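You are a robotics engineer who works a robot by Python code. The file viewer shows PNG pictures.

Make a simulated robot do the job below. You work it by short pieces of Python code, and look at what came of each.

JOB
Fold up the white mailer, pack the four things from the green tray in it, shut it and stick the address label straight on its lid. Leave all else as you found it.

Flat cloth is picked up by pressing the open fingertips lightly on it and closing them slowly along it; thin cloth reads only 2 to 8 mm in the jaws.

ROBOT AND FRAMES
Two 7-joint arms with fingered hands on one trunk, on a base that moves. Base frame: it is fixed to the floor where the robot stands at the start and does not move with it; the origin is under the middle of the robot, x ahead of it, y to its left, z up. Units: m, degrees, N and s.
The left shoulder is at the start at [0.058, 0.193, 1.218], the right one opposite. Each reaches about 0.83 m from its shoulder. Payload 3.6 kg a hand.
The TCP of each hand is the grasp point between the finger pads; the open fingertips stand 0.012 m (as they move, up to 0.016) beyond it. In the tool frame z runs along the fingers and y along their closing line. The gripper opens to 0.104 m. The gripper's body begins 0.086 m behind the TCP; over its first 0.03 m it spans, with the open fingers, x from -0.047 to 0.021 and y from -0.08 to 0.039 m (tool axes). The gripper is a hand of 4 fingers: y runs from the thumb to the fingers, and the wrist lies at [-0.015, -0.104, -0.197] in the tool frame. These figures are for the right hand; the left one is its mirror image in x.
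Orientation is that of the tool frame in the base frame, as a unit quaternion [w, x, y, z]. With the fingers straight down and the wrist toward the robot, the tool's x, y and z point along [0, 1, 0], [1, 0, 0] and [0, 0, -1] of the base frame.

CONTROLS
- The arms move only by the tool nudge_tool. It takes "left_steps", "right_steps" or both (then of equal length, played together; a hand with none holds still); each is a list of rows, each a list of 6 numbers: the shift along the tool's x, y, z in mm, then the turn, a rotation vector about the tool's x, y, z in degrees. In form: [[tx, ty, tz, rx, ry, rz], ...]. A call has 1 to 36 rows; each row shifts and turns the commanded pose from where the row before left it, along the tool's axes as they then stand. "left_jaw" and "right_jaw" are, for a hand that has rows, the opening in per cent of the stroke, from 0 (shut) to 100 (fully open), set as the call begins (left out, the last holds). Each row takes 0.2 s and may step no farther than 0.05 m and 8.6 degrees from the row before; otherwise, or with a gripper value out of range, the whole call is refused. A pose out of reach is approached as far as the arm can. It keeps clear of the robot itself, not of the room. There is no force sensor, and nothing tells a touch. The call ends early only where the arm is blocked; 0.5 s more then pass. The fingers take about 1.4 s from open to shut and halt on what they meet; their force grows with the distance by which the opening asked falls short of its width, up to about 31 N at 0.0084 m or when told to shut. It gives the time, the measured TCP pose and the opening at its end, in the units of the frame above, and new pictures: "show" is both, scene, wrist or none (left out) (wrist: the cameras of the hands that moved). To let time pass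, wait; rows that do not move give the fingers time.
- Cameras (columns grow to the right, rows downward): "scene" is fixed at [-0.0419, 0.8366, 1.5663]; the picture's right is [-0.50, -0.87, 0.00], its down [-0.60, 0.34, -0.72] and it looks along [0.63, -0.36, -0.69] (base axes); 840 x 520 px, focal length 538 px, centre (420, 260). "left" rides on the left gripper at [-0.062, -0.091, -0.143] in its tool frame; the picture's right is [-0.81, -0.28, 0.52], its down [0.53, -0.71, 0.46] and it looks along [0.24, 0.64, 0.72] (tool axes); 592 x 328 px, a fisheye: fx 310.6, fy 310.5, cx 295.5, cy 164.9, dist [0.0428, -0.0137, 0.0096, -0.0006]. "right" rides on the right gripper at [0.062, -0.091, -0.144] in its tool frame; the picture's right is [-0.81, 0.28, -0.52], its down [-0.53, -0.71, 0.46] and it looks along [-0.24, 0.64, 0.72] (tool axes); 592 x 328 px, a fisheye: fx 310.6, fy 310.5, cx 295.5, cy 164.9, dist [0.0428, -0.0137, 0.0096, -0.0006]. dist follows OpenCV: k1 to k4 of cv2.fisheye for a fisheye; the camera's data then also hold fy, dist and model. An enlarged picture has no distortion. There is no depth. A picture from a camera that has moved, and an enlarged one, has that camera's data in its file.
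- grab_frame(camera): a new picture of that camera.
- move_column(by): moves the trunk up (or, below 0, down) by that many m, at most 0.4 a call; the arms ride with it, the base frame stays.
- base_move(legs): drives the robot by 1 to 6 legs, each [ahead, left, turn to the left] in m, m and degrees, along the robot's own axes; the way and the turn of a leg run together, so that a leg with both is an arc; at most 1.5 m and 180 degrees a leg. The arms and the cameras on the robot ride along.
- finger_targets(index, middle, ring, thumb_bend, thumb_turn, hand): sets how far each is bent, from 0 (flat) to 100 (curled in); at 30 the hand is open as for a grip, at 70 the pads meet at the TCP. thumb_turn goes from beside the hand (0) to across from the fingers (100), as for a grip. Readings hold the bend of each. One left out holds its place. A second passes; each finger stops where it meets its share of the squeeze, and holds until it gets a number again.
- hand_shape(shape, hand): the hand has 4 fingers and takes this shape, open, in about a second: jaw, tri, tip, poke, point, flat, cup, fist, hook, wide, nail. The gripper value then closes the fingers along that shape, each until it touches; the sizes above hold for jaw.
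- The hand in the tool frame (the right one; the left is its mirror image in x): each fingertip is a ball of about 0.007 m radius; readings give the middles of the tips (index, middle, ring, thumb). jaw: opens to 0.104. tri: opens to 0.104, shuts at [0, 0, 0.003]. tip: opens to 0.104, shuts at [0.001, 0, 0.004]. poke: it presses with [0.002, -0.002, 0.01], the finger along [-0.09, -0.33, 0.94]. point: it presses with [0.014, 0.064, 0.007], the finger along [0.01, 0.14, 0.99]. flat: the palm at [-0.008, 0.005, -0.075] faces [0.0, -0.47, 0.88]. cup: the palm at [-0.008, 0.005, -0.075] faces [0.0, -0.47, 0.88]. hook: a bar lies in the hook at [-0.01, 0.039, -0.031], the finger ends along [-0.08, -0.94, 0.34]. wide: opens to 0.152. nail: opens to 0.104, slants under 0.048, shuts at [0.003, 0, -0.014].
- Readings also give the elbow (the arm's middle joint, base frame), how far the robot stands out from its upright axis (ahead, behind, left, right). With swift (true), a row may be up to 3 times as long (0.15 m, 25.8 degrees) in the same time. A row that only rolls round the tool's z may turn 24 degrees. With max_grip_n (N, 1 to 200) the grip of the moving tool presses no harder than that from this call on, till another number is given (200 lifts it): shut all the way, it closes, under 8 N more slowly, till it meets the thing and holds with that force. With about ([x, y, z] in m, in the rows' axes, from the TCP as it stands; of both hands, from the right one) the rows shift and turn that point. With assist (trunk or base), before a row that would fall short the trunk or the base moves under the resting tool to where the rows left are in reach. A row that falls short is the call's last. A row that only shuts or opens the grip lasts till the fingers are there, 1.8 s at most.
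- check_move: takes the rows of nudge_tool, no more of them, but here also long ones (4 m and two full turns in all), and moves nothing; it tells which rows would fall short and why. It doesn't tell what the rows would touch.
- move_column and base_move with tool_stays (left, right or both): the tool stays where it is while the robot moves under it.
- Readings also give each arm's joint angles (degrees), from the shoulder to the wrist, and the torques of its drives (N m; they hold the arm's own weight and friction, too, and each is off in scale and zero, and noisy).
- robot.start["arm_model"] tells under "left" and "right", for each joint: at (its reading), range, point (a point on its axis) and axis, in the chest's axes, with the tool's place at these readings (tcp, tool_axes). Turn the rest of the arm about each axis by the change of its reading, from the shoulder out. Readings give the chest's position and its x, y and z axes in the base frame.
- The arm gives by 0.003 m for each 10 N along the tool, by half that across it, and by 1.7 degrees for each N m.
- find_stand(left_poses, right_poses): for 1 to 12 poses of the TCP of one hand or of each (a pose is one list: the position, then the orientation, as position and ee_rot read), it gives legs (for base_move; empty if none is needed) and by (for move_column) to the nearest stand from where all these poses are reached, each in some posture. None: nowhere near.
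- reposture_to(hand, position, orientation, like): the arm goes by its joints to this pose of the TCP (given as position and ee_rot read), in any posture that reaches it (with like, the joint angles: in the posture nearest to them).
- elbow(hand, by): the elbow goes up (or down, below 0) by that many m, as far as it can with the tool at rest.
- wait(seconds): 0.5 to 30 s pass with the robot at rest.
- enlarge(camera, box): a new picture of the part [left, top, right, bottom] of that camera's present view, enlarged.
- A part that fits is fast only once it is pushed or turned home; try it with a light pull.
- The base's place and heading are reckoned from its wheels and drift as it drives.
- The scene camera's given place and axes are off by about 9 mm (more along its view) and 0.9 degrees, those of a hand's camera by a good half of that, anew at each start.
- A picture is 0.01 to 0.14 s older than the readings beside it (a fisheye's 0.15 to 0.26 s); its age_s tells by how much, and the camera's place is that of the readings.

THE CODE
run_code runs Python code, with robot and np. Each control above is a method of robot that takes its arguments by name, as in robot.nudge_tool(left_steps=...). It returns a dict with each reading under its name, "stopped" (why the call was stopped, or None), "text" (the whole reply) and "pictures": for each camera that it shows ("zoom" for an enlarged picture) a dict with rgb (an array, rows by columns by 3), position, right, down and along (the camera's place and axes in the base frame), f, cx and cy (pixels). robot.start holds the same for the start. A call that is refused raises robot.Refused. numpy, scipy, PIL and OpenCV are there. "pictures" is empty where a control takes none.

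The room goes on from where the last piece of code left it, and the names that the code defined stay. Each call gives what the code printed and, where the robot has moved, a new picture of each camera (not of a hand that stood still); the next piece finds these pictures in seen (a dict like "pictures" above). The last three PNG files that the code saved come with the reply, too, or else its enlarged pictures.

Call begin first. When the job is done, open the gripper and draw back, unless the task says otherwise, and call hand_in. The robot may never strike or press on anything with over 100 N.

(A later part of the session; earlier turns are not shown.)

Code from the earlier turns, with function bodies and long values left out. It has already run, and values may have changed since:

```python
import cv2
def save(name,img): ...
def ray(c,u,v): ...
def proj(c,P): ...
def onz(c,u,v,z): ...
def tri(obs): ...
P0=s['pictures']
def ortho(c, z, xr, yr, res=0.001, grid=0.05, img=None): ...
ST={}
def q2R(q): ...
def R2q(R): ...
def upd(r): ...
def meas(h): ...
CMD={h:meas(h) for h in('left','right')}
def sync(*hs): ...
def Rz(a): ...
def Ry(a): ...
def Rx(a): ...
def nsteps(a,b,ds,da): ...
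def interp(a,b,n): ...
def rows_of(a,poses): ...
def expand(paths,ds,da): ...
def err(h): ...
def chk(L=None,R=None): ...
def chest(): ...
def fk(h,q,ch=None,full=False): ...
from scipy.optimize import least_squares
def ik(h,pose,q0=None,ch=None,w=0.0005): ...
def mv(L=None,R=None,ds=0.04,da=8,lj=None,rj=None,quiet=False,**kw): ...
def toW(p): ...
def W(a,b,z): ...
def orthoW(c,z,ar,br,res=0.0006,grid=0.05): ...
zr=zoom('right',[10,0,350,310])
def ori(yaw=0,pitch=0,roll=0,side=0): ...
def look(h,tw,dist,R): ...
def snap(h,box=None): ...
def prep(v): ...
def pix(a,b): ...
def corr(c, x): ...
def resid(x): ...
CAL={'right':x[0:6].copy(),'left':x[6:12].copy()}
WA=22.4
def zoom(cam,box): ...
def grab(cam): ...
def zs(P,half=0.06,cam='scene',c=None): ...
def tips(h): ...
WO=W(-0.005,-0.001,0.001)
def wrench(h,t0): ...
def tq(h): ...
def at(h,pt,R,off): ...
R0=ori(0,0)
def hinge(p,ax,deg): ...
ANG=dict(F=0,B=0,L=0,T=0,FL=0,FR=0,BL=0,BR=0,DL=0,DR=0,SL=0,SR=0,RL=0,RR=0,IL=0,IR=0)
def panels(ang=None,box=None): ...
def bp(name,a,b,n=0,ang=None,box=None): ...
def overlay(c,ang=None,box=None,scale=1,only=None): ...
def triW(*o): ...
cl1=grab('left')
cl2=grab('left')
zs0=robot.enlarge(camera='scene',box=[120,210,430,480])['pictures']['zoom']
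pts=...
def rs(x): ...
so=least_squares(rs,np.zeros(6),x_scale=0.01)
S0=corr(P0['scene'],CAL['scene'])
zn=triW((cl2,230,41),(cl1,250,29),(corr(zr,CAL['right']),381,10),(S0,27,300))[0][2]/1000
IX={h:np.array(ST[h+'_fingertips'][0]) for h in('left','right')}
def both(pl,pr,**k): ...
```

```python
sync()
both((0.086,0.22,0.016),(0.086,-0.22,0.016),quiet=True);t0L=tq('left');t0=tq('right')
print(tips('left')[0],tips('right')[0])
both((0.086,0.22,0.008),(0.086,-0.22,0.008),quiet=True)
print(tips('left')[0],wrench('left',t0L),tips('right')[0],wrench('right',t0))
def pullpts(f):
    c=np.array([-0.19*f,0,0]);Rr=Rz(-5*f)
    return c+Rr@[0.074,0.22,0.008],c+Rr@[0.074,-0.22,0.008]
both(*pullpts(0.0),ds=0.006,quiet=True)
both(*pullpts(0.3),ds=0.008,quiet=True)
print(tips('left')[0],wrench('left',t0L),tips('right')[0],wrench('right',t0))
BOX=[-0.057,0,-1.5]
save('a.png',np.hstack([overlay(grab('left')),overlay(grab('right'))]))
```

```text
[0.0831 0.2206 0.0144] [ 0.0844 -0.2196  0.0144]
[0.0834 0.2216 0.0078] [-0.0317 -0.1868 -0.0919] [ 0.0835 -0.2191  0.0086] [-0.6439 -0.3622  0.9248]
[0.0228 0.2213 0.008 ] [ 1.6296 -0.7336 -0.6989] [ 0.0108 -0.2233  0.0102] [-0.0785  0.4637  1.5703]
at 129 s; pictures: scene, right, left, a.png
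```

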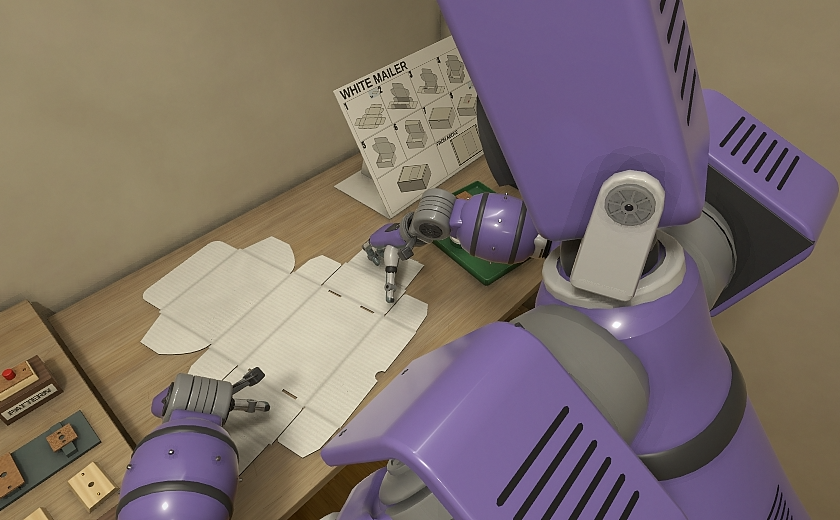

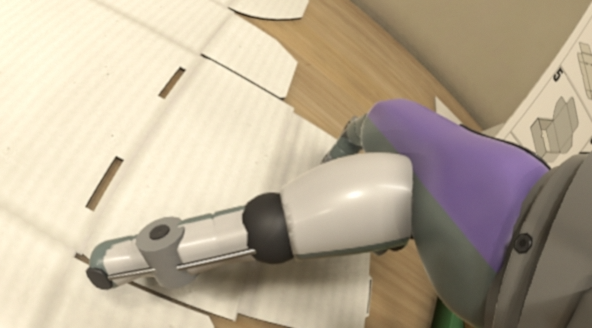

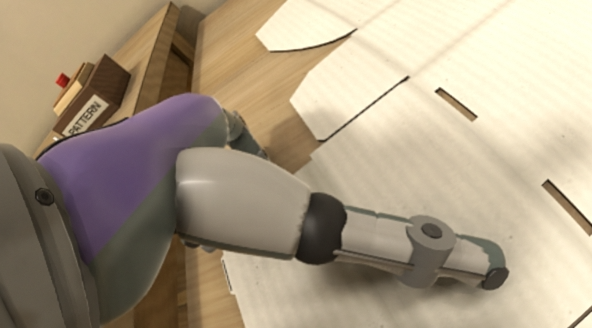

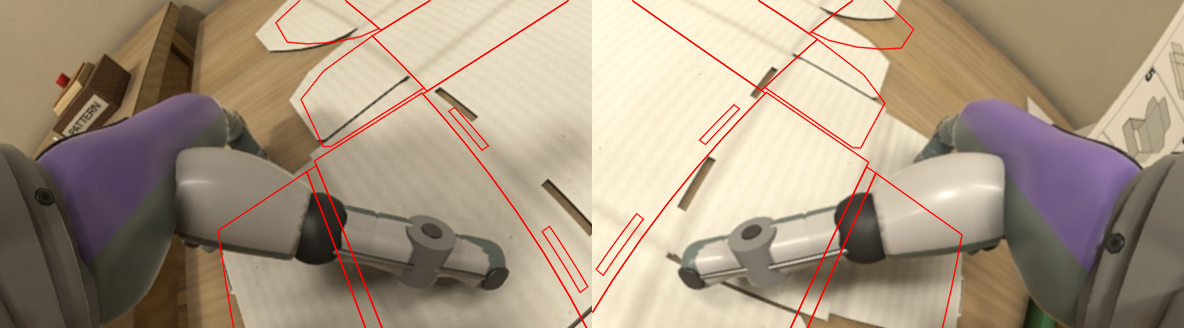

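```python
def fit(obs,free=('a','b','yaw'),commit=True):
    # obs: (cam,panel,a,b,u,v)
    global BOX
    idx={'a':0,'b':1,'yaw':2}
    def unpack(x):
        box=list(BOX);ang={}
        for k,v in zip(free,x):
            if k in idx: box[idx[k]]=v/1000 if k!='yaw' else v
            else: ang[k]=v
        return ang,box
    def rs(x):
        ang,box=unpack(x);P=panels(ang,box)
        return np.concatenate([proj(c,W(*(P[n][0]@[a/1000,b/1000,0,1])[:3]))[0]-(u,v) for c,n,a,b,u,v in obs])
    x0=[(BOX[idx[k]]*(1000 if k!='yaw' else 1)) if k in idx else ANG[k] for k in free]
    so=least_squares(rs,np.array(x0,float)+1e-3);ang,box=unpack(so.x)
    print('fit',dict(zip(free,np.round(so.x,1).tolist())),'res',np.round(np.hypot(*rs(so.x).reshape(-1,2).T),1))
    if commit: BOX=box;ANG.update(ang)
cl=grab('left');cr=grab('right')
fit([(cl,'base',39,109.5,456,104),(cr,'base',39,-109.5,172,82),(cr,'base',-39,-109.5,105,183)])
def B(a,b,z=0): return np.array([BOX[0],BOX[1],0])+Rz(BOX[2])@np.array([a,b,z],float)
def toB(pw): return (np.array(pw)-[BOX[0],BOX[1],0])@Rz(BOX[2])
print(toB(tips('left')[0]),toB(tips('right')[0]))
pl=tips('left')[0]
pr=B(0.088,-0.22,0.02);pr0=tips('right')[0]
mv(R=[at('right',pr0+[0,0,0.012],R0,IX['right']),at('right',pr,R0,IX['right'])],quiet=True);t0=tq('right')
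mv(R=at('right',B(0.088,-0.22,0.006),R0,IX['right']),quiet=True);print(tips('right')[0],wrench('right',t0))
mv(R=at('right',B(0.066,-0.22,0.006),R0,IX['right']),ds=0.004,quiet=True);print(tips('right')[0],wrench('right',t0))
save('a.png',np.hstack([overlay(grab('left')),overlay(grab('right'))]))
```

```text
fit {'a': -27.7, 'b': -8.3, 'yaw': 5.6} res [0.8 2.  0.9]
[0.0727 0.2236 0.008 ] [ 0.0173 -0.2178  0.0102]
[ 0.0818 -0.2196  0.0073] [-0.417   0.1202  0.5981]
[ 0.0601 -0.2206  0.0081] [0.4452 0.4669 1.5864]
at 133 s; pictures: scene, right, a.png
```

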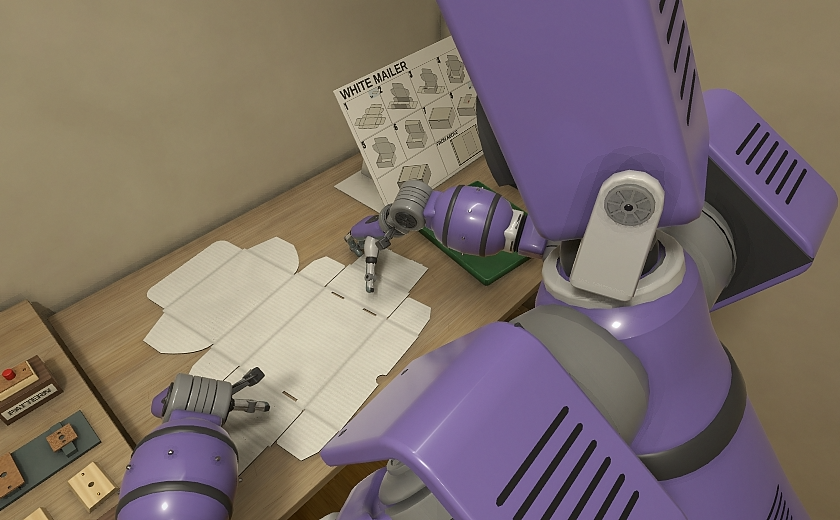

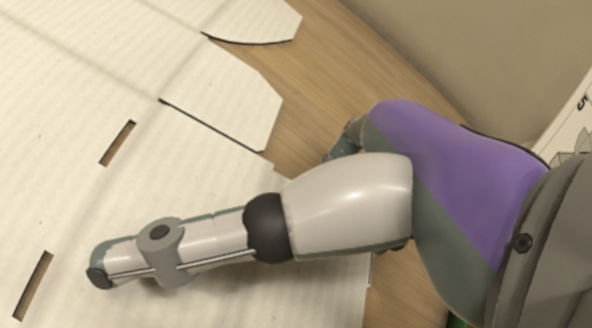

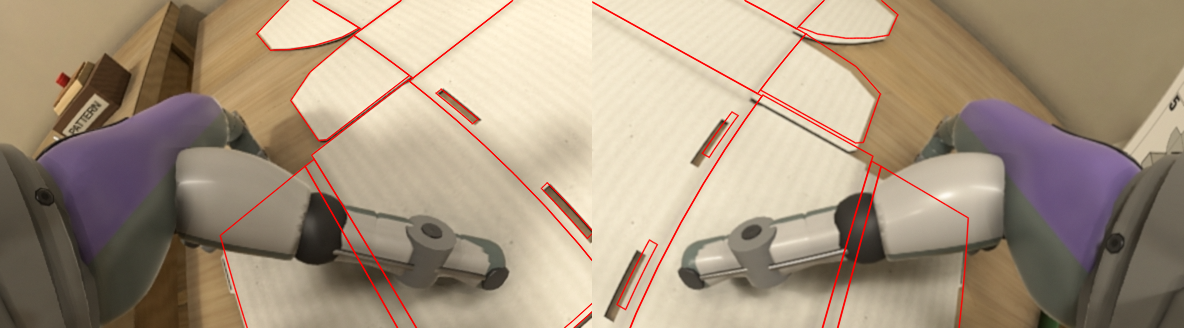

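```python
def pullpts(f):
    c=np.array([-0.19*f,-0.005,0]);Rr=Rz(-5*f)
    return c+Rr@[0.076,0.225,0.006],c+Rr@[0.076,-0.215,0.005]
both(*pullpts(0.3),ds=0.008,quiet=True)
print(tips('left')[0],tips('right')[0])
both(*pullpts(0.65),ds=0.008,quiet=True)
print(tips('left')[0],tips('right')[0])
BOX=[-0.19*.65,-0.005,-5*.65]
save('a.png',np.hstack([overlay(grab('left')),overlay(grab('right'))]))
```

```text
[0.0243 0.22   0.0079] [ 0.0124 -0.2231  0.0076]
[-0.0353  0.2186  0.0055] [-0.0615 -0.2237  0.01  ]
at 137 s; pictures: scene, right, left, a.png
```

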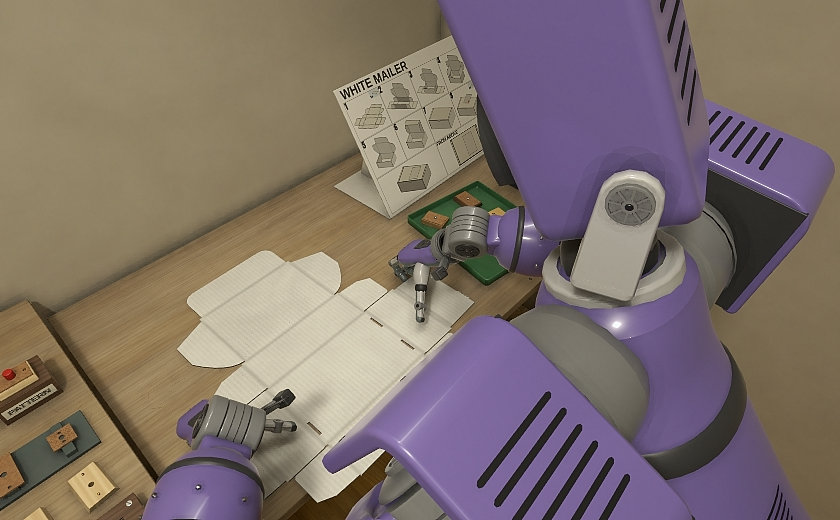

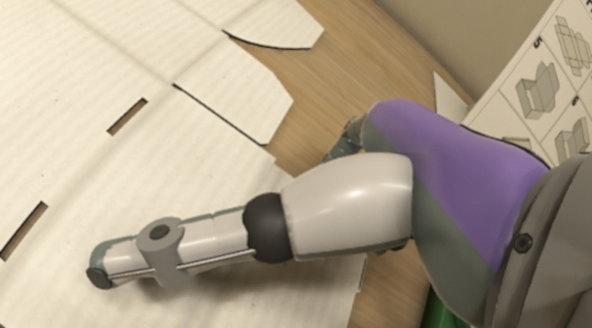

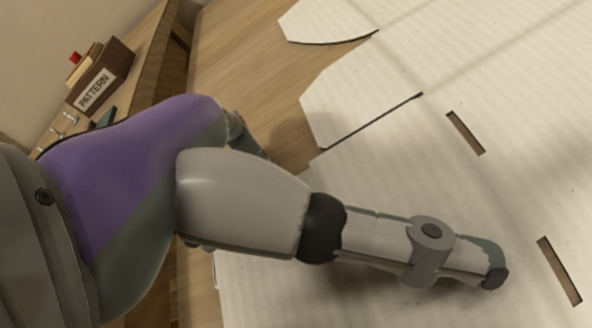

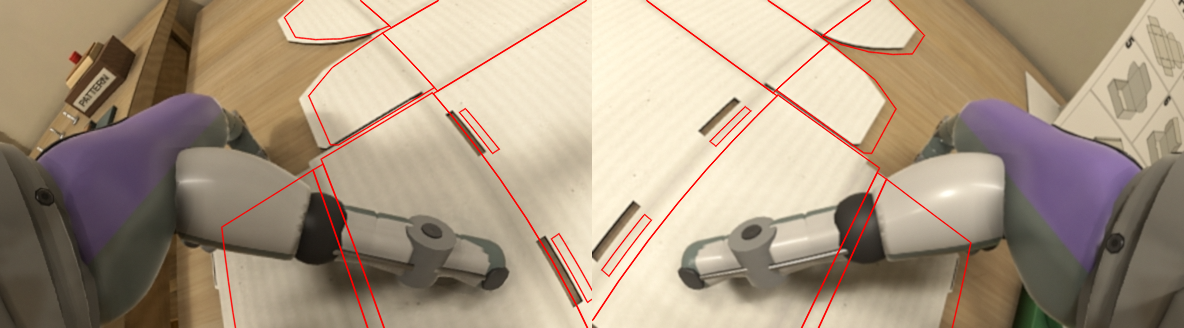

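```python
keep={h:CMD[h] for h in CMD}
r=upd(robot.base_move(legs=[[-0.08,0,0]],tool_stays='both'));print(r['stopped'],ST['robot x, y, heading'])
for h in CMD: print(err(h))
print(tips('left')[0],tips('right')[0])
```

```text
None [0.0134, 0.4999, 20.6]
(array([0.3767, 3.0393, 1.    ]), array([ 0.0315, -0.1589, -0.225 ]))
(array([1.0477, 1.9929, 1.5   ]), array([ 0.0637,  0.0952, -0.225 ]))
[-0.033   0.2183  0.0069] [-0.058  -0.2229  0.0077]
at 139 s; pictures: scene
```

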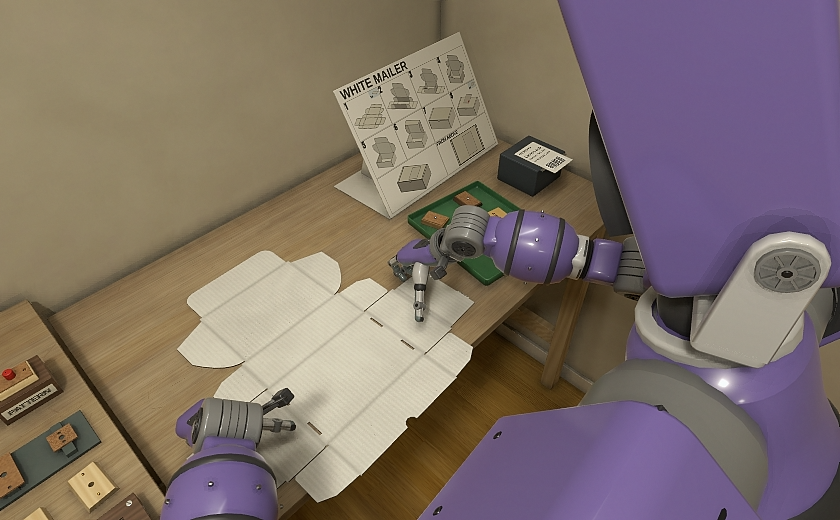

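```python
pl,pr=pullpts(1.0);pl[2]=0.005;pr[2]=0.004
both(pl,pr,ds=0.008,quiet=True)
print(tips('left')[0],tips('right')[0])
both(pl+[0.01,0,0.02],pr+[0.01,0,0.02],quiet=True)
both(pl+[0.0,0,0.17],pr+[0.0,0,0.17],quiet=True)
r=upd(robot.base_move(legs=[[-0.06,0,-3.2]]));print(r['stopped'],ST['robot x, y, heading']);sync()
for h in('left','right'): upd(robot.hand_shape(shape='jaw',hand=h))
print(toW([*ST['robot x, y, heading'][:2],0]))
BOX=[-0.19,0.004,-5]
upd(robot.wait(seconds=1))
cl=grab('left');cr=grab('right');cs=grab('scene')
save('a.png',np.hstack([overlay(cl),overlay(cr)]))
```

```text
[-0.0903  0.2155  0.0052] [-0.1299 -0.2235  0.0079]
None [-0.0405, 0.4807, 17.7]
[-0.6927  0.0315 -0.7804]
at 150 s; pictures: scene, right, left, a.png
```

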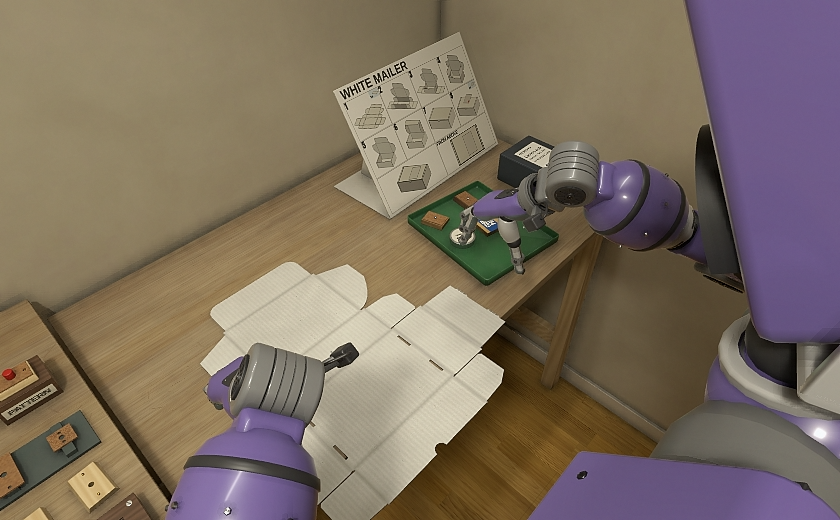

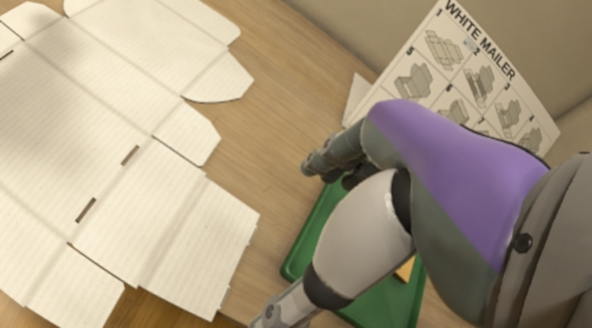

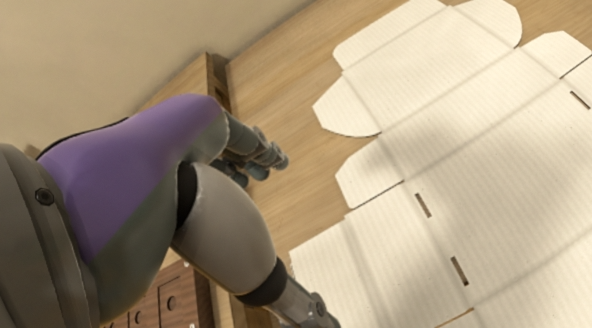

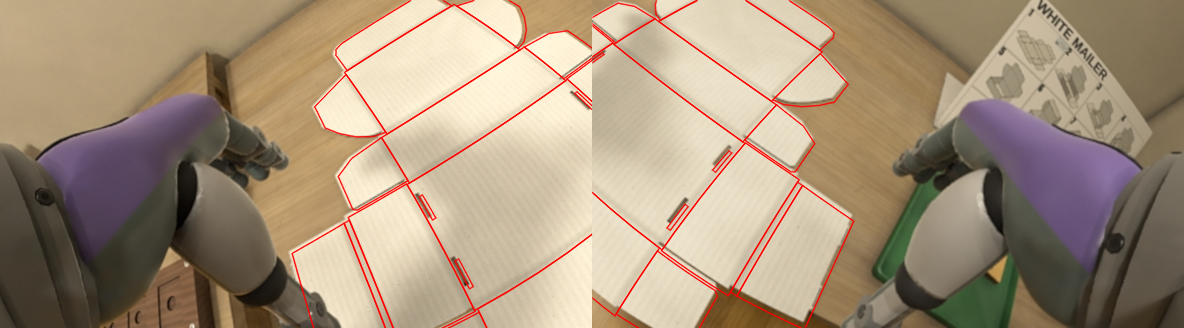

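```python
fit([(cl,'base',39,109.5,423,205),(cl,'base',-39,109.5,460,271),(cl,'base',39,-109.5,581,100),(cr,'base',39,-109.5,130,156),(cr,'base',-39,-109.5,86,210)])
WO_OLD,WA_OLD=WO.copy(),WA
WO=W(BOX[0],BOX[1],0);WA=WA+BOX[2];BOX=[0.,0.,0.];print(WO,WA)
R0=ori(0,0)
LOG={'left':[],'right':[]}
def upd(r):
    for k,v in r.items():
        if k not in('pictures','text'): ST[k]=v
    for h in LOG:
        if h+'_joint angles' in r: LOG[h].append((list(r[h+'_joint angles']),list(r[h+'_joint torques']),chest()))
    return r
for uv in[(290,514),(400,410),(500,322)]: print('table',toW(onz(S0,*uv,WO[2])))
upd(robot.hand_shape(shape='nail',hand='right'))
mv(L=(W(0.015,0.055,0.05),ori(-70,0)),R=(W(-0.14,-0.07,0.12),ori(0,15)),rj=44)
upd(robot.wait(seconds=1))
for i in range(2): upd(robot.finger_targets(index=0,middle=0,ring=0,hand='right'))
upd(robot.wait(seconds=1));print(ST['right_fingertips'],ST['right_bend'])
TH=np.array(ST['right_fingertips'][3])
mv(L=(W(0.015,0.055,0.018),ori(-70,0)));t0L=tq('left')
mv(L=(W(0.015,0.055,0.008),ori(-70,0)));print(wrench('left',t0L),tips('left'))
R15=ori(0,15)
print(ik('right',at('right',(-0.168,-0.06,-0.012),R15,TH)))
mv(R=[at('right',(-0.170,-0.06,0.03),R15,TH),at('right',(-0.170,-0.06,-0.012),R15,TH)]);print(tips('right'))
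```

```text
fit {'a': -185.6, 'b': 6.4, 'yaw': -4.7} res [0.4 0.6 1.2 0.4 1.3]
[0.4377 0.6506 0.7804] 17.69089201746505
table [-0.0562  0.2175  0.    ]
table [-0.0546 -0.006   0.    ]
table [-0.0623 -0.2669  0.    ]
left W [0.0166 0.0535 0.0509] err [ 2.  -0.9  0.9] [ 0.3 -0.   0. ] w 0.0979 J [71.5, 33.9, -60.0, 84.7, 75.7, -57.8, -34.0]
right W [-0.1407 -0.0709  0.1218] err [-0.4 -1.1  1.8] [0.1 0.  0.1] w 0.0456 J [31.0, 25.7, -53.6, 142.2, -22.4, -95.5, 52.2]
[[0.0126, 0.0957, -0.025], [-0.0111, 0.0885, -0.0096], [-0.0313, 0.0783, -0.0126], [0.0008, -0.0301, -0.0146]] [0.0, 12.0, 17.0, 40.0, 100.0]
left W [0.0161 0.0524 0.0175] err [ 1.9 -2.1 -0.5] [ 0.3 -0.   0.1] w 0.0979 J [69.9, 32.5, -61.9, 80.3, 76.2, -54.0, -37.5]
left W [0.0169 0.0534 0.0139] err [ 2.3 -0.9  5.9] [-0.5 -0.7  0.1] w 0.0972 J [69.2, 32.1, -61.5, 79.1, 76.7, -52.8, -39.2]
[-0.775   0.9111  8.5426] [[ 0.0308 -0.0025  0.0121]
 [ 0.0465  0.0029  0.0126]
 [ 0.0631  0.0073  0.0147]
 [-0.0032  0.1096  0.0111]]
(array([ 24.3138,  26.9415, -57.5397, 117.9703, -32.1445, -71.3405,  67.6116]), 9.685696434794633e-05)
right W [-0.1381 -0.0623 -0.018 ] err [-0.5 -1.7  0.3] [ 0.2 -0.   0.1] w 0.1125 J [23.9, 27.5, -57.8, 118.4, -32.6, -71.1, 68.1]
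[[-0.0522 -0.0496  0.0311]
 [-0.0406 -0.0735  0.0276]
 [-0.0505 -0.0958  0.0301]
 [-0.171  -0.0616 -0.0117]]
at 163 s; pictures: scene, right, left
```

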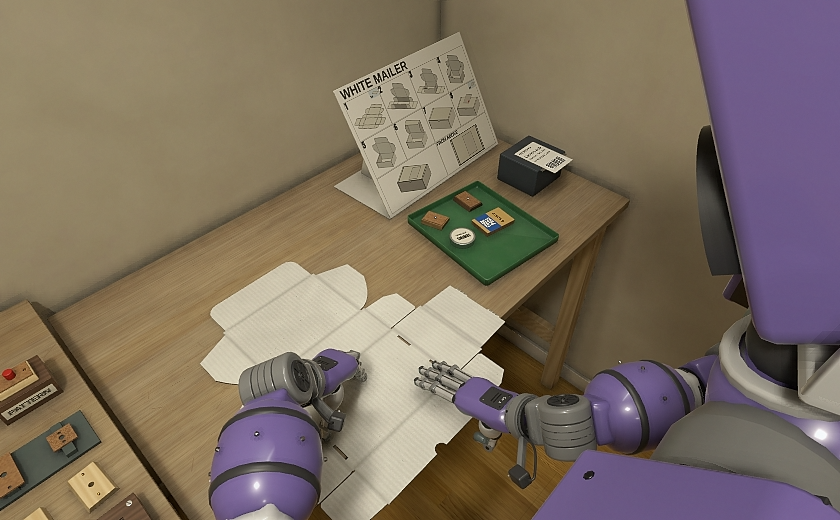

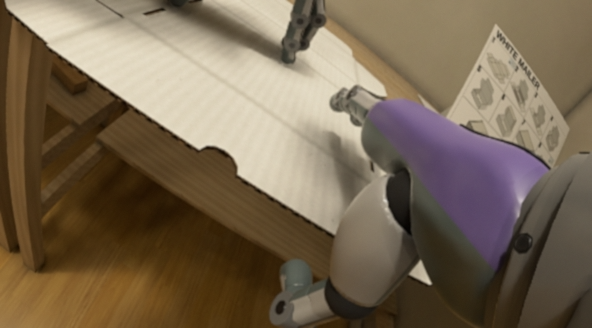

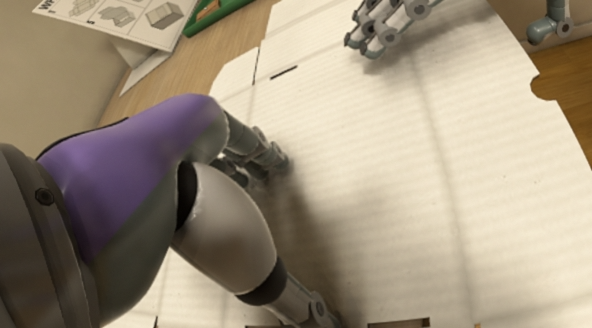

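```python
def farc(th,r=0.066,b=-0.06,off=0.009):
    t=np.radians(th);return B(-0.074-r*np.cos(t)-off*np.sin(t),b,0.002+r*np.sin(t)-off*np.cos(t))
mv(R=at('right',(-0.140,-0.06,-0.012),R15,TH),ds=0.01,quiet=True);t0=tq('right')
for th in(0,5,10,15,20,30,45,60):
    mv(R=at('right',farc(th),R15,TH),ds=0.01,quiet=True);print(th,tips('right')[3],wrench('right',t0),wrench('left',t0L))
ANG['F']=60
cl=zoom('left',[262,0,592,328]);cr=zoom('right',[0,0,330,328])
save('a.png',np.hstack([overlay(cl),overlay(cr)]))
```

```text
0 [-0.1418 -0.0613 -0.0064] [ 0.5337  0.2541 -0.5023] [-0.7682  1.1375  9.806 ]
5 [-0.144  -0.0612 -0.0027] [ 0.5736  0.1043 -1.3639] [-0.5654  0.2714  8.681 ]
10 [-0.144  -0.0595  0.0048] [ 0.5886 -0.4026 -1.8285] [-0.7138  0.1143  9.9901]
15 [-0.1408 -0.0609  0.0084] [ 0.3739  0.177  -2.8922] [-0.5551  0.474  11.0914]
20 [-0.1412 -0.0622  0.0149] [ 0.1683 -0.8418 -2.8639] [-0.3609  1.6513 10.7303]
30 [-0.1375 -0.0606  0.0249] [-0.46   -0.6608 -4.5559] [-0.6314  0.8072 13.1278]
45 [-0.1312 -0.0619  0.0394] [-1.9029 -1.5459 -3.7239] [-0.257   1.0878 14.5624]
60 [-0.1202 -0.0606  0.0519] [-2.2762 -0.8054 -3.9653] [ 0.6057  0.3765 12.8739]
at 172 s; pictures: scene, right, left, a.png
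```

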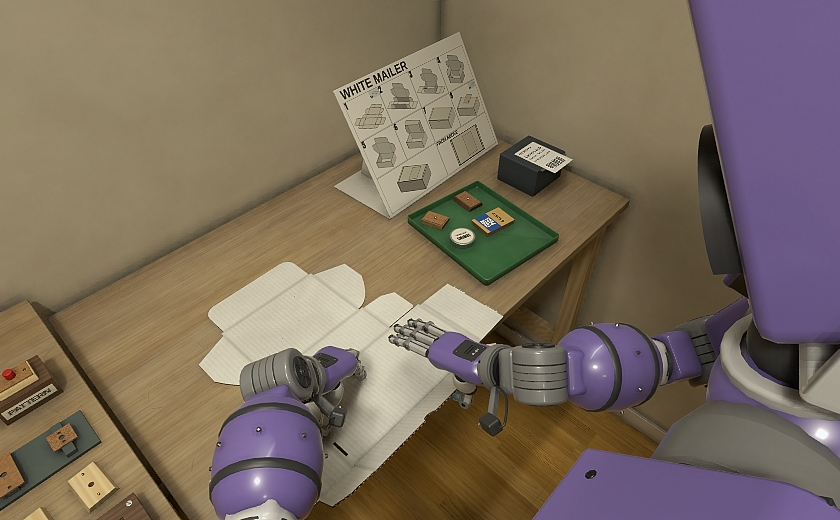

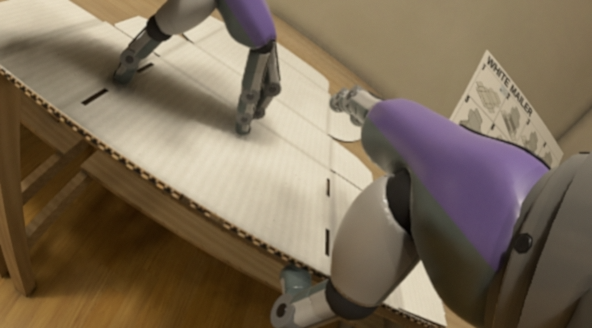

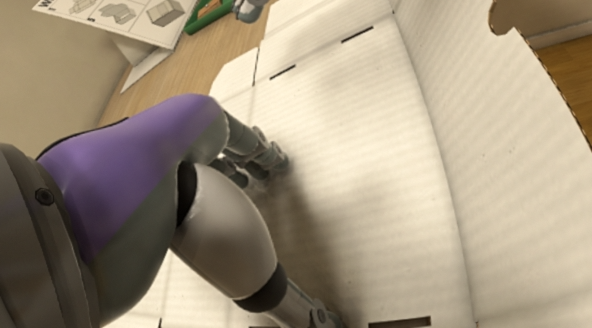

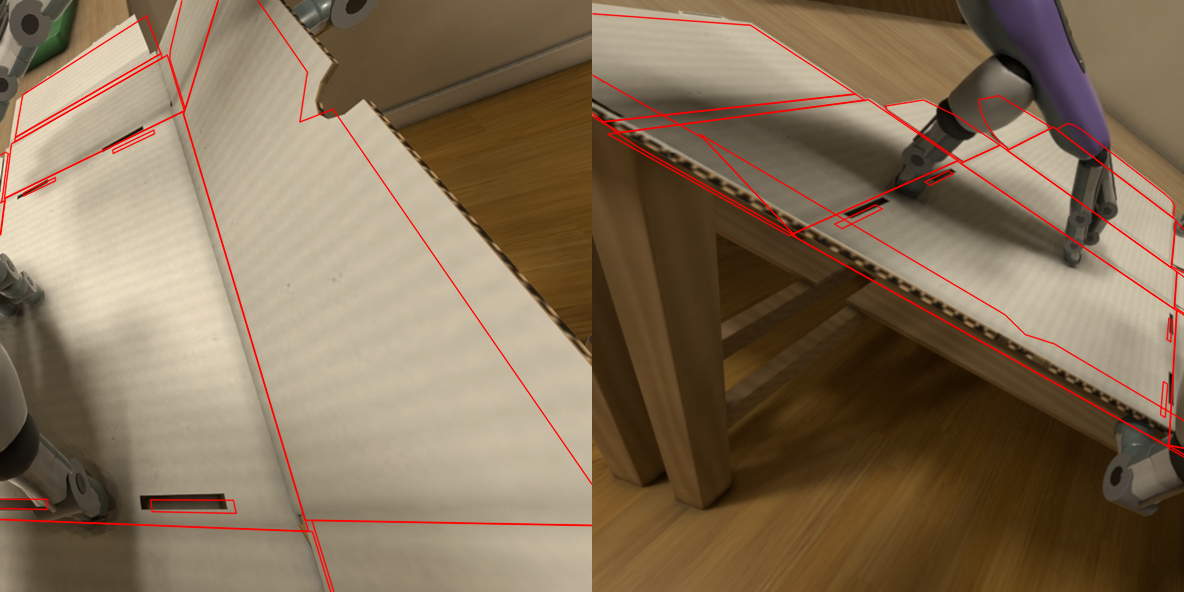

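```python
fit([(cl,'base',-39,109.5,183,501),(cl,'base',-39,-109.5,123,139),(cl,'base',39,-109.5,33,190),(cr,'base',-39,109.5,274,207),(cl,'F',-149.5,10.5,368,99),(cl,'F',-149.5,-10.5,335,62)],free=('a','b','yaw','F'))
mv(L=(W(0.015,0.055,0.004),ori(-70,0)),quiet=True);print(wrench('left',t0L))
for th in(70,80,90,100,110,120):
    mv(R=at('right',farc(th),R15,TH),ds=0.01,quiet=True);print(th,tips('right')[3],wrench('right',t0),wrench('left',t0L))
ANG['F']=110
cl1=zoom('left',[262,0,592,328])
mv(R=at('right',farc(55),R15,TH),ds=0.01,quiet=True);upd(robot.wait(seconds=1))
cl2=zoom('left',[262,0,592,328])
save('a.png',np.hstack([overlay(cl1),overlay(cl2,{'F':80})]))
```

```text
fit {'a': 1.5, 'b': -2.5, 'yaw': 1.0, 'F': 49.6} res [ 8.3  4.9  4.2 12.1  7.6  8.7]
[ 0.8813  0.0251 16.9324]
70 [-0.1073 -0.0636  0.0581] [-2.8797  0.4946 -2.729 ] [ 0.8498  0.0721 16.1335]
80 [-0.0967 -0.064   0.064 ] [-3.6489  0.3277 -3.0329] [ 1.8657  0.2316 16.0876]
90 [-0.0828 -0.0645  0.0652] [-3.3481  0.2381 -2.3778] [ 2.481  -0.5618 13.8841]
100 [-0.0712 -0.0632  0.069 ] [-3.5169  0.5676 -2.0055] [ 2.9507 -0.5943 12.7908]
110 [-0.059  -0.0617  0.0674] [-5.2162  0.7632 -0.5919] [ 2.8574 -0.7141 13.6292]
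120 [-0.0497 -0.0621  0.0627] [-5.886  -0.5587  0.2532] [ 3.0627 -0.661  13.8157]
at 186 s; pictures: scene, right, a.png
```

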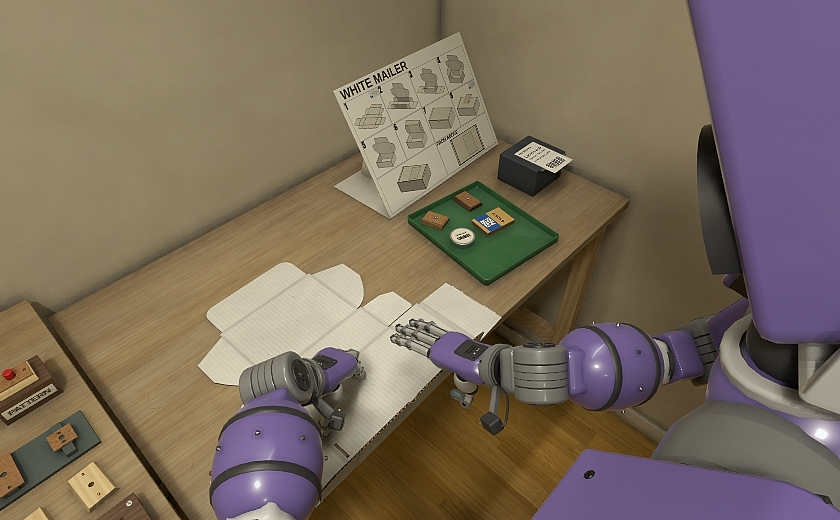

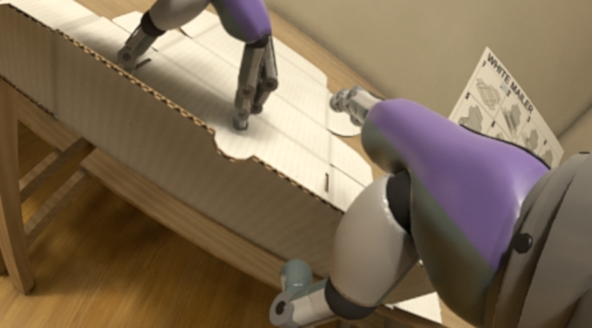

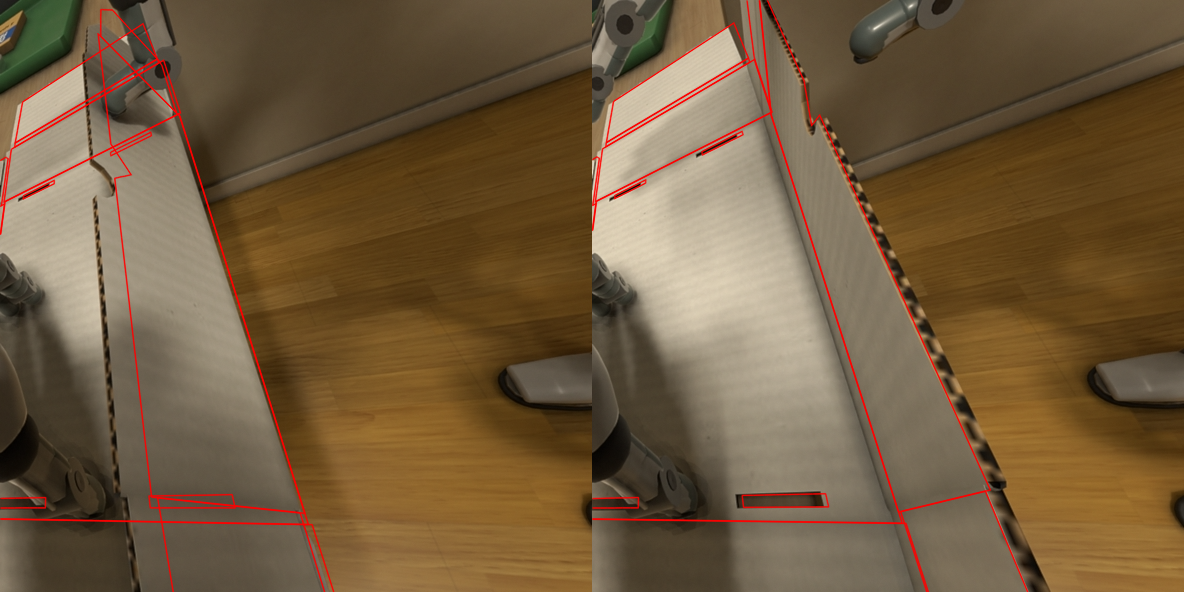

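```python
fit([(cl2,'base',-39,109.5,188,500),(cl2,'base',-39,-109.5,123,142),(cl2,'base',39,-109.5,34,190),(cl2,'F',-149.5,10.5,228,120),(cl2,'F',-149.5,-10.5,214,80),(cl2,'F',-149.5,113,404,484)],free=('a','b','yaw','F'))
fit([(cl1,'F',-149.5,10.5,94,198),(cl1,'F',-149.5,-10.5,91,161),(cl1,'F',-149.5,113,117,495)],free=('F',),commit=False)
mv(R=[at('right',farc(th),R15,TH) for th in(70,85,100,110,120,127,133)],ds=0.01,quiet=True);print(tips('right')[3],wrench('right',t0),wrench('left',t0L))
cl1=zoom('left',[262,0,592,328])
mv(R=[at('right',farc(th),R15,TH) for th in(120,105,90,75,60)],ds=0.015,quiet=True);upd(robot.wait(seconds=1))
cl2=zoom('left',[262,0,592,328])
save('a.png',np.hstack([overlay(cl1,{'F':130}),overlay(cl2,{'F':90})]))
```

```text
fit {'a': 3.7, 'b': -2.3, 'yaw': 1.4, 'F': 78.2} res [1.5 3.6 0.8 5.7 2.3 1.2]
fit {'F': 116.7} res [3.  0.3 2.6]
[-0.0326 -0.0635  0.0552] [-5.047  -0.1176  0.2971] [ 3.5245 -0.8276 13.1339]
at 195 s; pictures: scene, right, a.png
```

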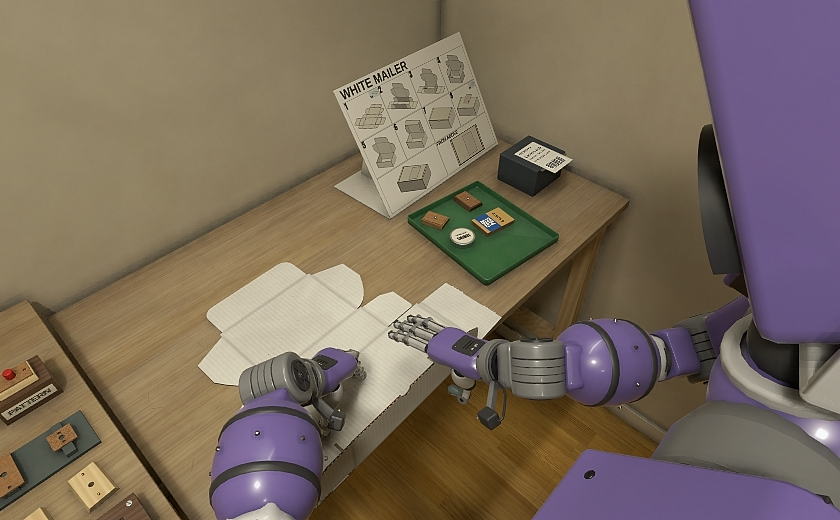

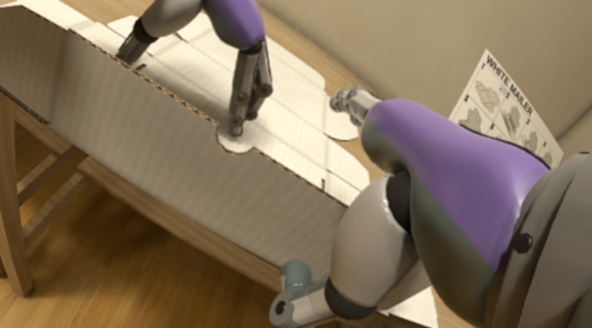

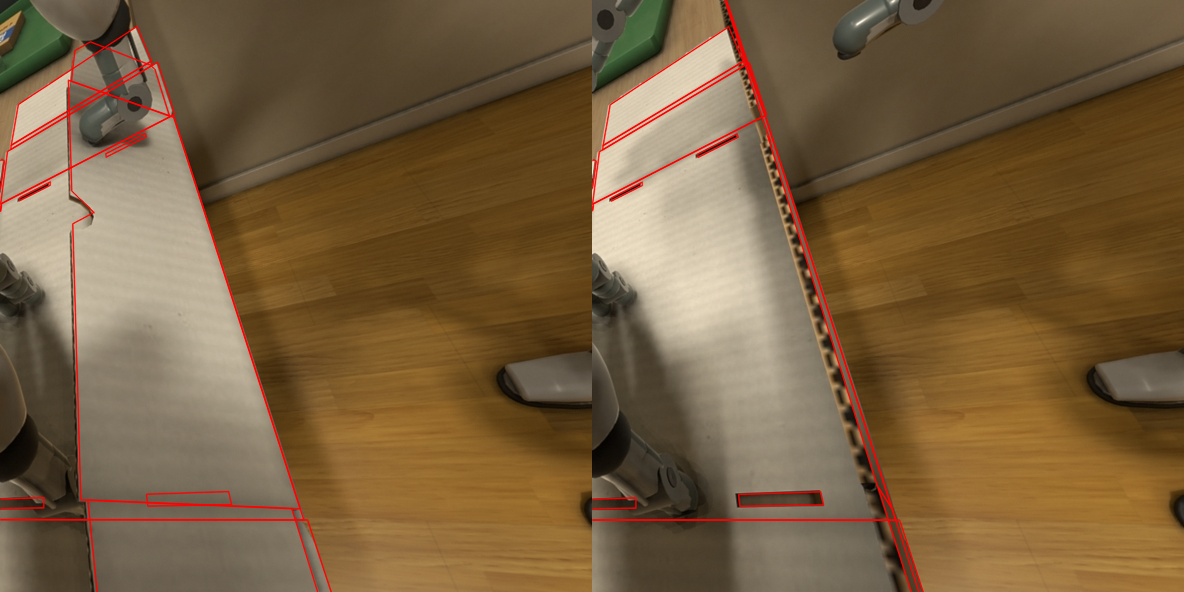

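```python
ANG['F']=92
mv(L=(W(0.015,0.055,0.13),ori(-70,0)),R=at('right',(-0.12,-0.06,0.14),R15,TH))
mv(L=(W(-0.02,0.2,0.28),ori(-30,10)),R=(W(0.0,-0.15,0.30),ori(30,10)))
def chest_rel():
    x,y,hd=ST['robot x, y, heading'];cp,cR=chest();return Rz(-hd)@(cp-[x,y,0]),np.degrees(np.arcsin(-cR[2,0]))
CH={0:chest_rel()}
for i in(1,2):
    upd(robot.move_column(by=-0.05));CH[-0.05*i]=chest_rel()
sync();print(CH,ST['trunk travel left (down, up)'],ST['stands out'])
upd(robot.hand_shape(shape='point',hand='right'));upd(robot.wait(seconds=1));print(ST['right_fingertips'],ST['right_bend'])
print(toW(meas('left')[0]),toW(meas('right')[0]))
```

```text
left W [0.0168 0.0557 0.1277] err [ 1.5  1.3 -2.3] [ 0.1 -0.2  0. ] w 0.1028 J [77.6, 36.8, -57.8, 92.2, 77.8, -65.2, -27.1]
right W [-0.087  -0.0633  0.1304] err [ 0.9 -2.4 -3.3] [0.2 0.1 0.1] w 0.1127 J [39.3, 22.7, -49.9, 134.8, -14.5, -94.6, 50.8]
left W [-0.0199  0.1985  0.2771] err [ 0.6 -1.4 -2.9] [-0.2  0.1 -0.1] w 0.1028 J [74.4, 70.5, -41.4, 123.5, 71.5, -60.9, 19.2]
right W [-0.0001 -0.1499  0.2976] err [-0.1  0.  -2.4] [-0.2  0.2  0.1] w 0.1127 J [67.6, 35.8, -21.1, 121.8, 52.7, -92.7, 16.4]
{0: (array([0.0395, 0.0013, 1.2265]), np.float64(23.503182093460783)), -0.05: (array([0.0527, 0.0016, 1.1742]), np.float64(28.457059884499756)), -0.1: (array([0.0619, 0.002 , 1.127 ]), np.float64(31.654780328343758))} [-0.348, 0.189] [0.616, 0.274, 0.549, 0.468]
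[[0.014, 0.0627, -0.0005], [-0.0092, -0.0062, -0.058], [-0.0249, -0.0095, -0.0632], [0.018, 0.0299, -0.027]] [28.0, 100.0, 100.0, 97.0, 87.0]
[-0.0214  0.1997  0.1807] [-0.0006 -0.1501  0.1991]
at 205 s; pictures: scene, right, left
```

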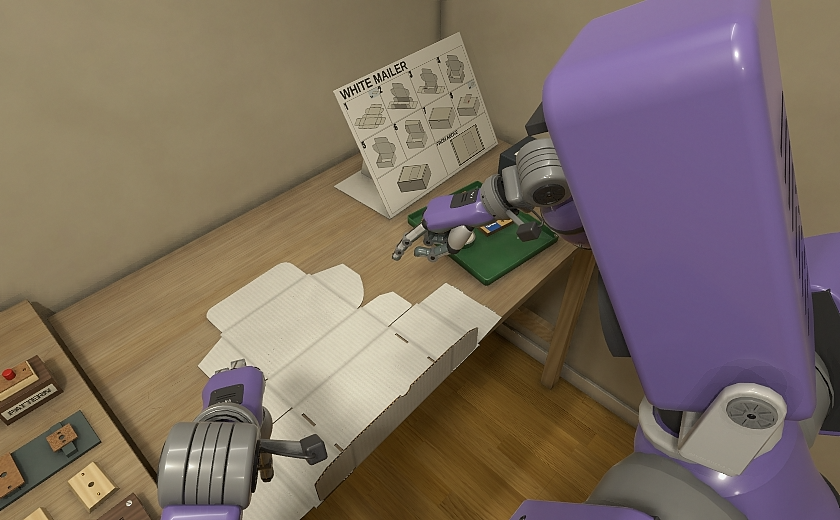

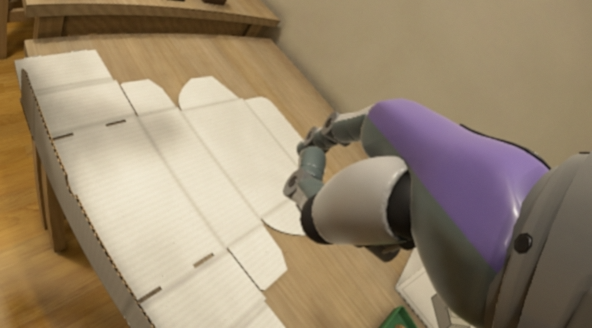

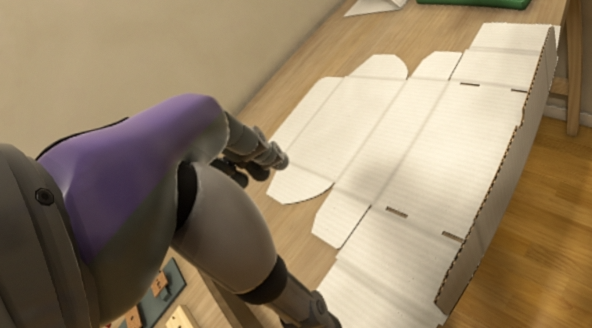

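```python
def stance(a,b,hd,lev):
    p=W(a,b,0);p[2]=0;rel,tl=CH[lev];Rr=Rz(WA+hd)
    return p+Rr@rel,Rr@Ry(tl)
def spheres(h,q,ch=None,ft=None,pose=None):
    P,R,pts,axs=fk(h,q,ch,True)
    if pose is not None: P,R=pose
    sx=np.array([1 if h=='right' else -1,1,1]);S=[]
    T=lambda v:P+R@(np.array(v)*sx)
    wr=pts[5];el=pts[3];u=-axs[4] if (el-wr)@axs[4]<0 else axs[4]
    for d,r_ in((0.075,.055),(0.11,.066),(0.14,.06),(0.19,.045),(0.23,.045)): S.append(('fore',wr+u*d,r_))
    S.append(('elbow',el,0.06))
    for k in(-0.022,0.022): S.append(('wrist',wr+axs[5]*k,0.04))
    S.append(('flange',T([-0.015,-0.071,-0.153]),0.038));S.append(('cam',T([0.066,-0.095,-0.15]),0.02))
    for xx in(0.002,-0.026):
        for yz in((-0.035,-0.122),(-0.005,-0.108),(0.022,-0.097)): S.append(('palm',T([xx,*yz]),0.022))
    ft=np.array(ST[h+'_fingertips'] if ft is None else ft,float)
    for i,kn in enumerate([(0.008,0.035,-0.085),(-0.011,0.035,-0.088),(-0.03,0.033,-0.088),(0.004,-0.036,-0.09)]):
        kn=np.array(kn)*sx;t=ft[i];L=np.linalg.norm(t-kn);full=0.092 if i<3 else 0.098
        bow=0.45*np.sqrt(max(0,full**2-L**2));d=(t-kn)/L
        nrm=np.array([0,d[2],-d[1]])*(1 if i<3 else -1)
        for f in(0.2,0.4,0.6,0.8,1.0):
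            S.append((('idx','mid','ring','thumb')[i]+('tip' if f==1 else ''),P+R@(kn+(t-kn)*f+nrm*bow*np.sin(np.pi*f)**.8*(f<1)),0.007 if f==1 else (0.017 if i==3 and f<.5 else 0.009)))
    return [(n,toW(p),r_) for n,p,r_ in S]
def dbox(p,lo,hi): 
    d=np.maximum(np.array(lo)-p,p-np.array(hi));return np.linalg.norm(np.maximum(d,0))+min(0,d.max())
def oldW(a,b,z): return toW(WO_OLD+Rz(WA_OLD)@np.array([a,b,z]))
print('tray',[oldW(*p) for p in[(-0.1969,-0.3151,0),(0.0469,-0.3724,0),(0.0039,-0.582,0),(-0.2386,-0.5334,0)]])
print('sheet',[oldW(*p) for p in[(0.2806,-0.3675,0),(0.0921,-0.3551,0)]],'nb',[oldW(*p) for p in[(0.406,0.2779,0),(-0.1359,0.3291,0)]])
ENV={'table':((-0.056,-0.78,-0.04),(0.56,0.30,0)),'tray':((0.01,-0.60,0),(0.27,-0.325,0.03)),'nb':((-0.09,0.32,-0.1),(0.6,1.2,0.09)),'sheet':((0.30,-0.78,0),(0.52,-0.335,0.33)),'wall':((0.56,-1,0),(1,1,2))}
def dpanel(p,T,pl):
    l=T[:3,:3].T@(p-T[:3,3])*1000
    d=cv2.pointPolygonTest(np.array(pl,np.float32),(float(l[0]),float(l[1])),True)
    return (np.hypot(max(0,-d),l[2])-1.3)/1000
def clear(S,ang=None,Tb=None,lim=0.012,other=None,box=None):
    out={}
    def put(k,d):
        if d<lim and d<out.get(k,9): out[k]=d
    P=panels(ang,box)
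    for n,p,r_ in S:
        for k,(lo,hi) in ENV.items(): put(n+'-'+k,dbox(p,lo,hi)-r_)
        for k,(T,pl) in P.items():
            if not k.startswith('slot'): put(n+'-'+k,dpanel(p,T if Tb is None else Tb@T,pl)-r_)
        if other:
            for n2,p2,r2 in other: put(n+'~'+n2,np.linalg.norm(p-p2)-r_-r2)
    return {k:int(round(v*1000)) for k,v in sorted(out.items(),key=lambda x:x[1])}
upd(robot.finger_targets(index=5,hand='right'));upd(robot.wait(seconds=1));print(ST['right_fingertips'])
PT=np.array(ST['right_fingertips'][0])
for st in[(-0.40,-0.05,15,-0.05),(-0.42,-0.08,20,-0.05),(-0.42,-0.08,20,-0.1)]:
    ch=stance(*st);print(st);q=None
    for pt,yaw,pit in[((0.19,-0.17,0.10),70,35),((0.19,-0.085,0.10),70,35),((0.15,-0.085,0.10),85,35),((0.10,-0.085,0.09),95,35),((0.05,-0.085,0.085),95,35)]:
        q,e=ik('right',at('right',pt,ori(yaw,pit),PT),q,ch);print('  R',pt,np.round(q),round(e,4),{k:v for k,v in clear(spheres('right',q,ch)).items()})
    q=None
    for pt,yaw,pit in[((-0.035,0.05,0.055),0,0),((-0.07,0.05,0.045),0,30),((0.015,0.055,0.012),-90,0)]:
        q,e=ik('left',(W(*pt),ori(yaw,pit)),q,ch);print('  L',pt,np.round(q),round(e,4),toW(fk('left',q,ch,True)[2][[3,5]]).round(2).tolist())
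```

```text
tray [array([ 0.0151, -0.3213,  0.    ]), array([ 0.2628, -0.3584,  0.    ]), array([ 0.2371, -0.5708,  0.    ]), array([-0.0086, -0.5423,  0.    ])]
sheet [array([ 0.4953, -0.3343,  0.    ]), array([ 0.3064, -0.3374,  0.    ])] nb [array([0.5673, 0.3192, 0.    ]), array([0.023 , 0.3257, 0.    ])]
[[0.011, 0.0908, -0.0181], [-0.0092, -0.0062, -0.058], [-0.0249, -0.0095, -0.0632], [0.018, 0.0299, -0.027]]
(-0.4, -0.05, 15, -0.05)
  R (0.19, -0.17, 0.1) [ 38.  45.   0.  71. 117. -68. -87.] 0.0 {}
  R (0.19, -0.085, 0.1) [ 39.  41.  -6.  81. 110. -58. -78.] 0.0 {}
  R (0.15, -0.085, 0.1) [ 47.  41. -10.  72. 114. -74. -87.] 0.0 {}
  R (0.1, -0.085, 0.09) [ 46.  41. -12.  72. 115. -82. -92.] 0.0 {}
  R (0.05, -0.085, 0.085) [ 34.  44.  -8.  85. 117. -77. -90.] 0.0001 {}
  L (-0.035, 0.05, 0.055) [  59.   25.  -63.  134.    9. -100.   56.] 0.0 [[-0.26, 0.3, 0.14], [-0.14, 0.06, 0.25]]
  L (-0.07, 0.05, 0.045) [ 43.  37. -81. 138. -43. -79.  71.] 0.0 [[-0.36, 0.34, 0.13], [-0.26, 0.06, 0.16]]
  L (0.015, 0.055, 0.012) [ 113.   29. -115.   95.  117.  -37.  -59.] 0.0001 [[-0.14, 0.35, 0.34], [0.03, 0.16, 0.21]]
(-0.42, -0.08, 20, -0.05)
  R (0.19, -0.17, 0.1) [ 35.  46.   4.  72. 117. -65. -86.] 0.0 {}
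  R (0.19, -0.085, 0.1) [ 38.  42.  -4.  81. 110. -55. -77.] 0.0 {}
  R (0.15, -0.085, 0.1) [ 45.  42.  -8.  72. 114. -72. -86.] 0.0 {}
  R (0.1, -0.085, 0.09) [ 44.  42. -10.  72. 116. -79. -91.] 0.0 {}
  R (0.05, -0.085, 0.085) [ 32.  45.  -6.  85. 117. -74. -89.] 0.0001 {}
  L (-0.035, 0.05, 0.055) [ 61.  24. -61. 128.  14. -94.  51.] 0.0 [[-0.29, 0.28, 0.14], [-0.14, 0.06, 0.25]]
  L (-0.07, 0.05, 0.045) [ 42.  38. -73. 136. -35. -69.  66.] 0.0 [[-0.41, 0.31, 0.13], [-0.26, 0.06, 0.16]]
  L (0.015, 0.055, 0.012) [ 108.   24. -108.   84.  120.  -46.  -68.] 0.0 [[-0.18, 0.32, 0.32], [0.03, 0.16, 0.21]]
(-0.42, -0.08, 20, -0.1)
  R (0.19, -0.17, 0.1) [ 34.  49.   9.  82. 116. -65. -77.] 0.0 {}
  R (0.19, -0.085, 0.1) [ 38.  46.  -1.  90. 108. -55. -68.] 0.0 {}
  R (0.15, -0.085, 0.1) [ 45.  46.  -4.  82. 115. -71. -78.] 0.0 {}
  R (0.1, -0.085, 0.09) [ 45.  46.  -6.  82. 117. -79. -83.] 0.0 {}
  R (0.05, -0.085, 0.085) [ 32.  48.  -1.  94. 118. -73. -82.] 0.0001 {}
  L (-0.035, 0.05, 0.055) [  71.   23.  -61.  133.   21. -103.   54.] 0.0001 [[-0.26, 0.29, 0.12], [-0.14, 0.07, 0.25]]
  L (-0.07, 0.05, 0.045) [ 62.  37. -86. 142. -31. -82.  71.] 0.0114 [[-0.34, 0.33, 0.11], [-0.25, 0.06, 0.15]]
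  L (0.015, 0.055, 0.012) [ 119.   26. -110.   91.  122.  -46.  -63.] 0.0 [[-0.18, 0.33, 0.31], [0.03, 0.16, 0.21]]
at 207 s; pictures: scene, right
```

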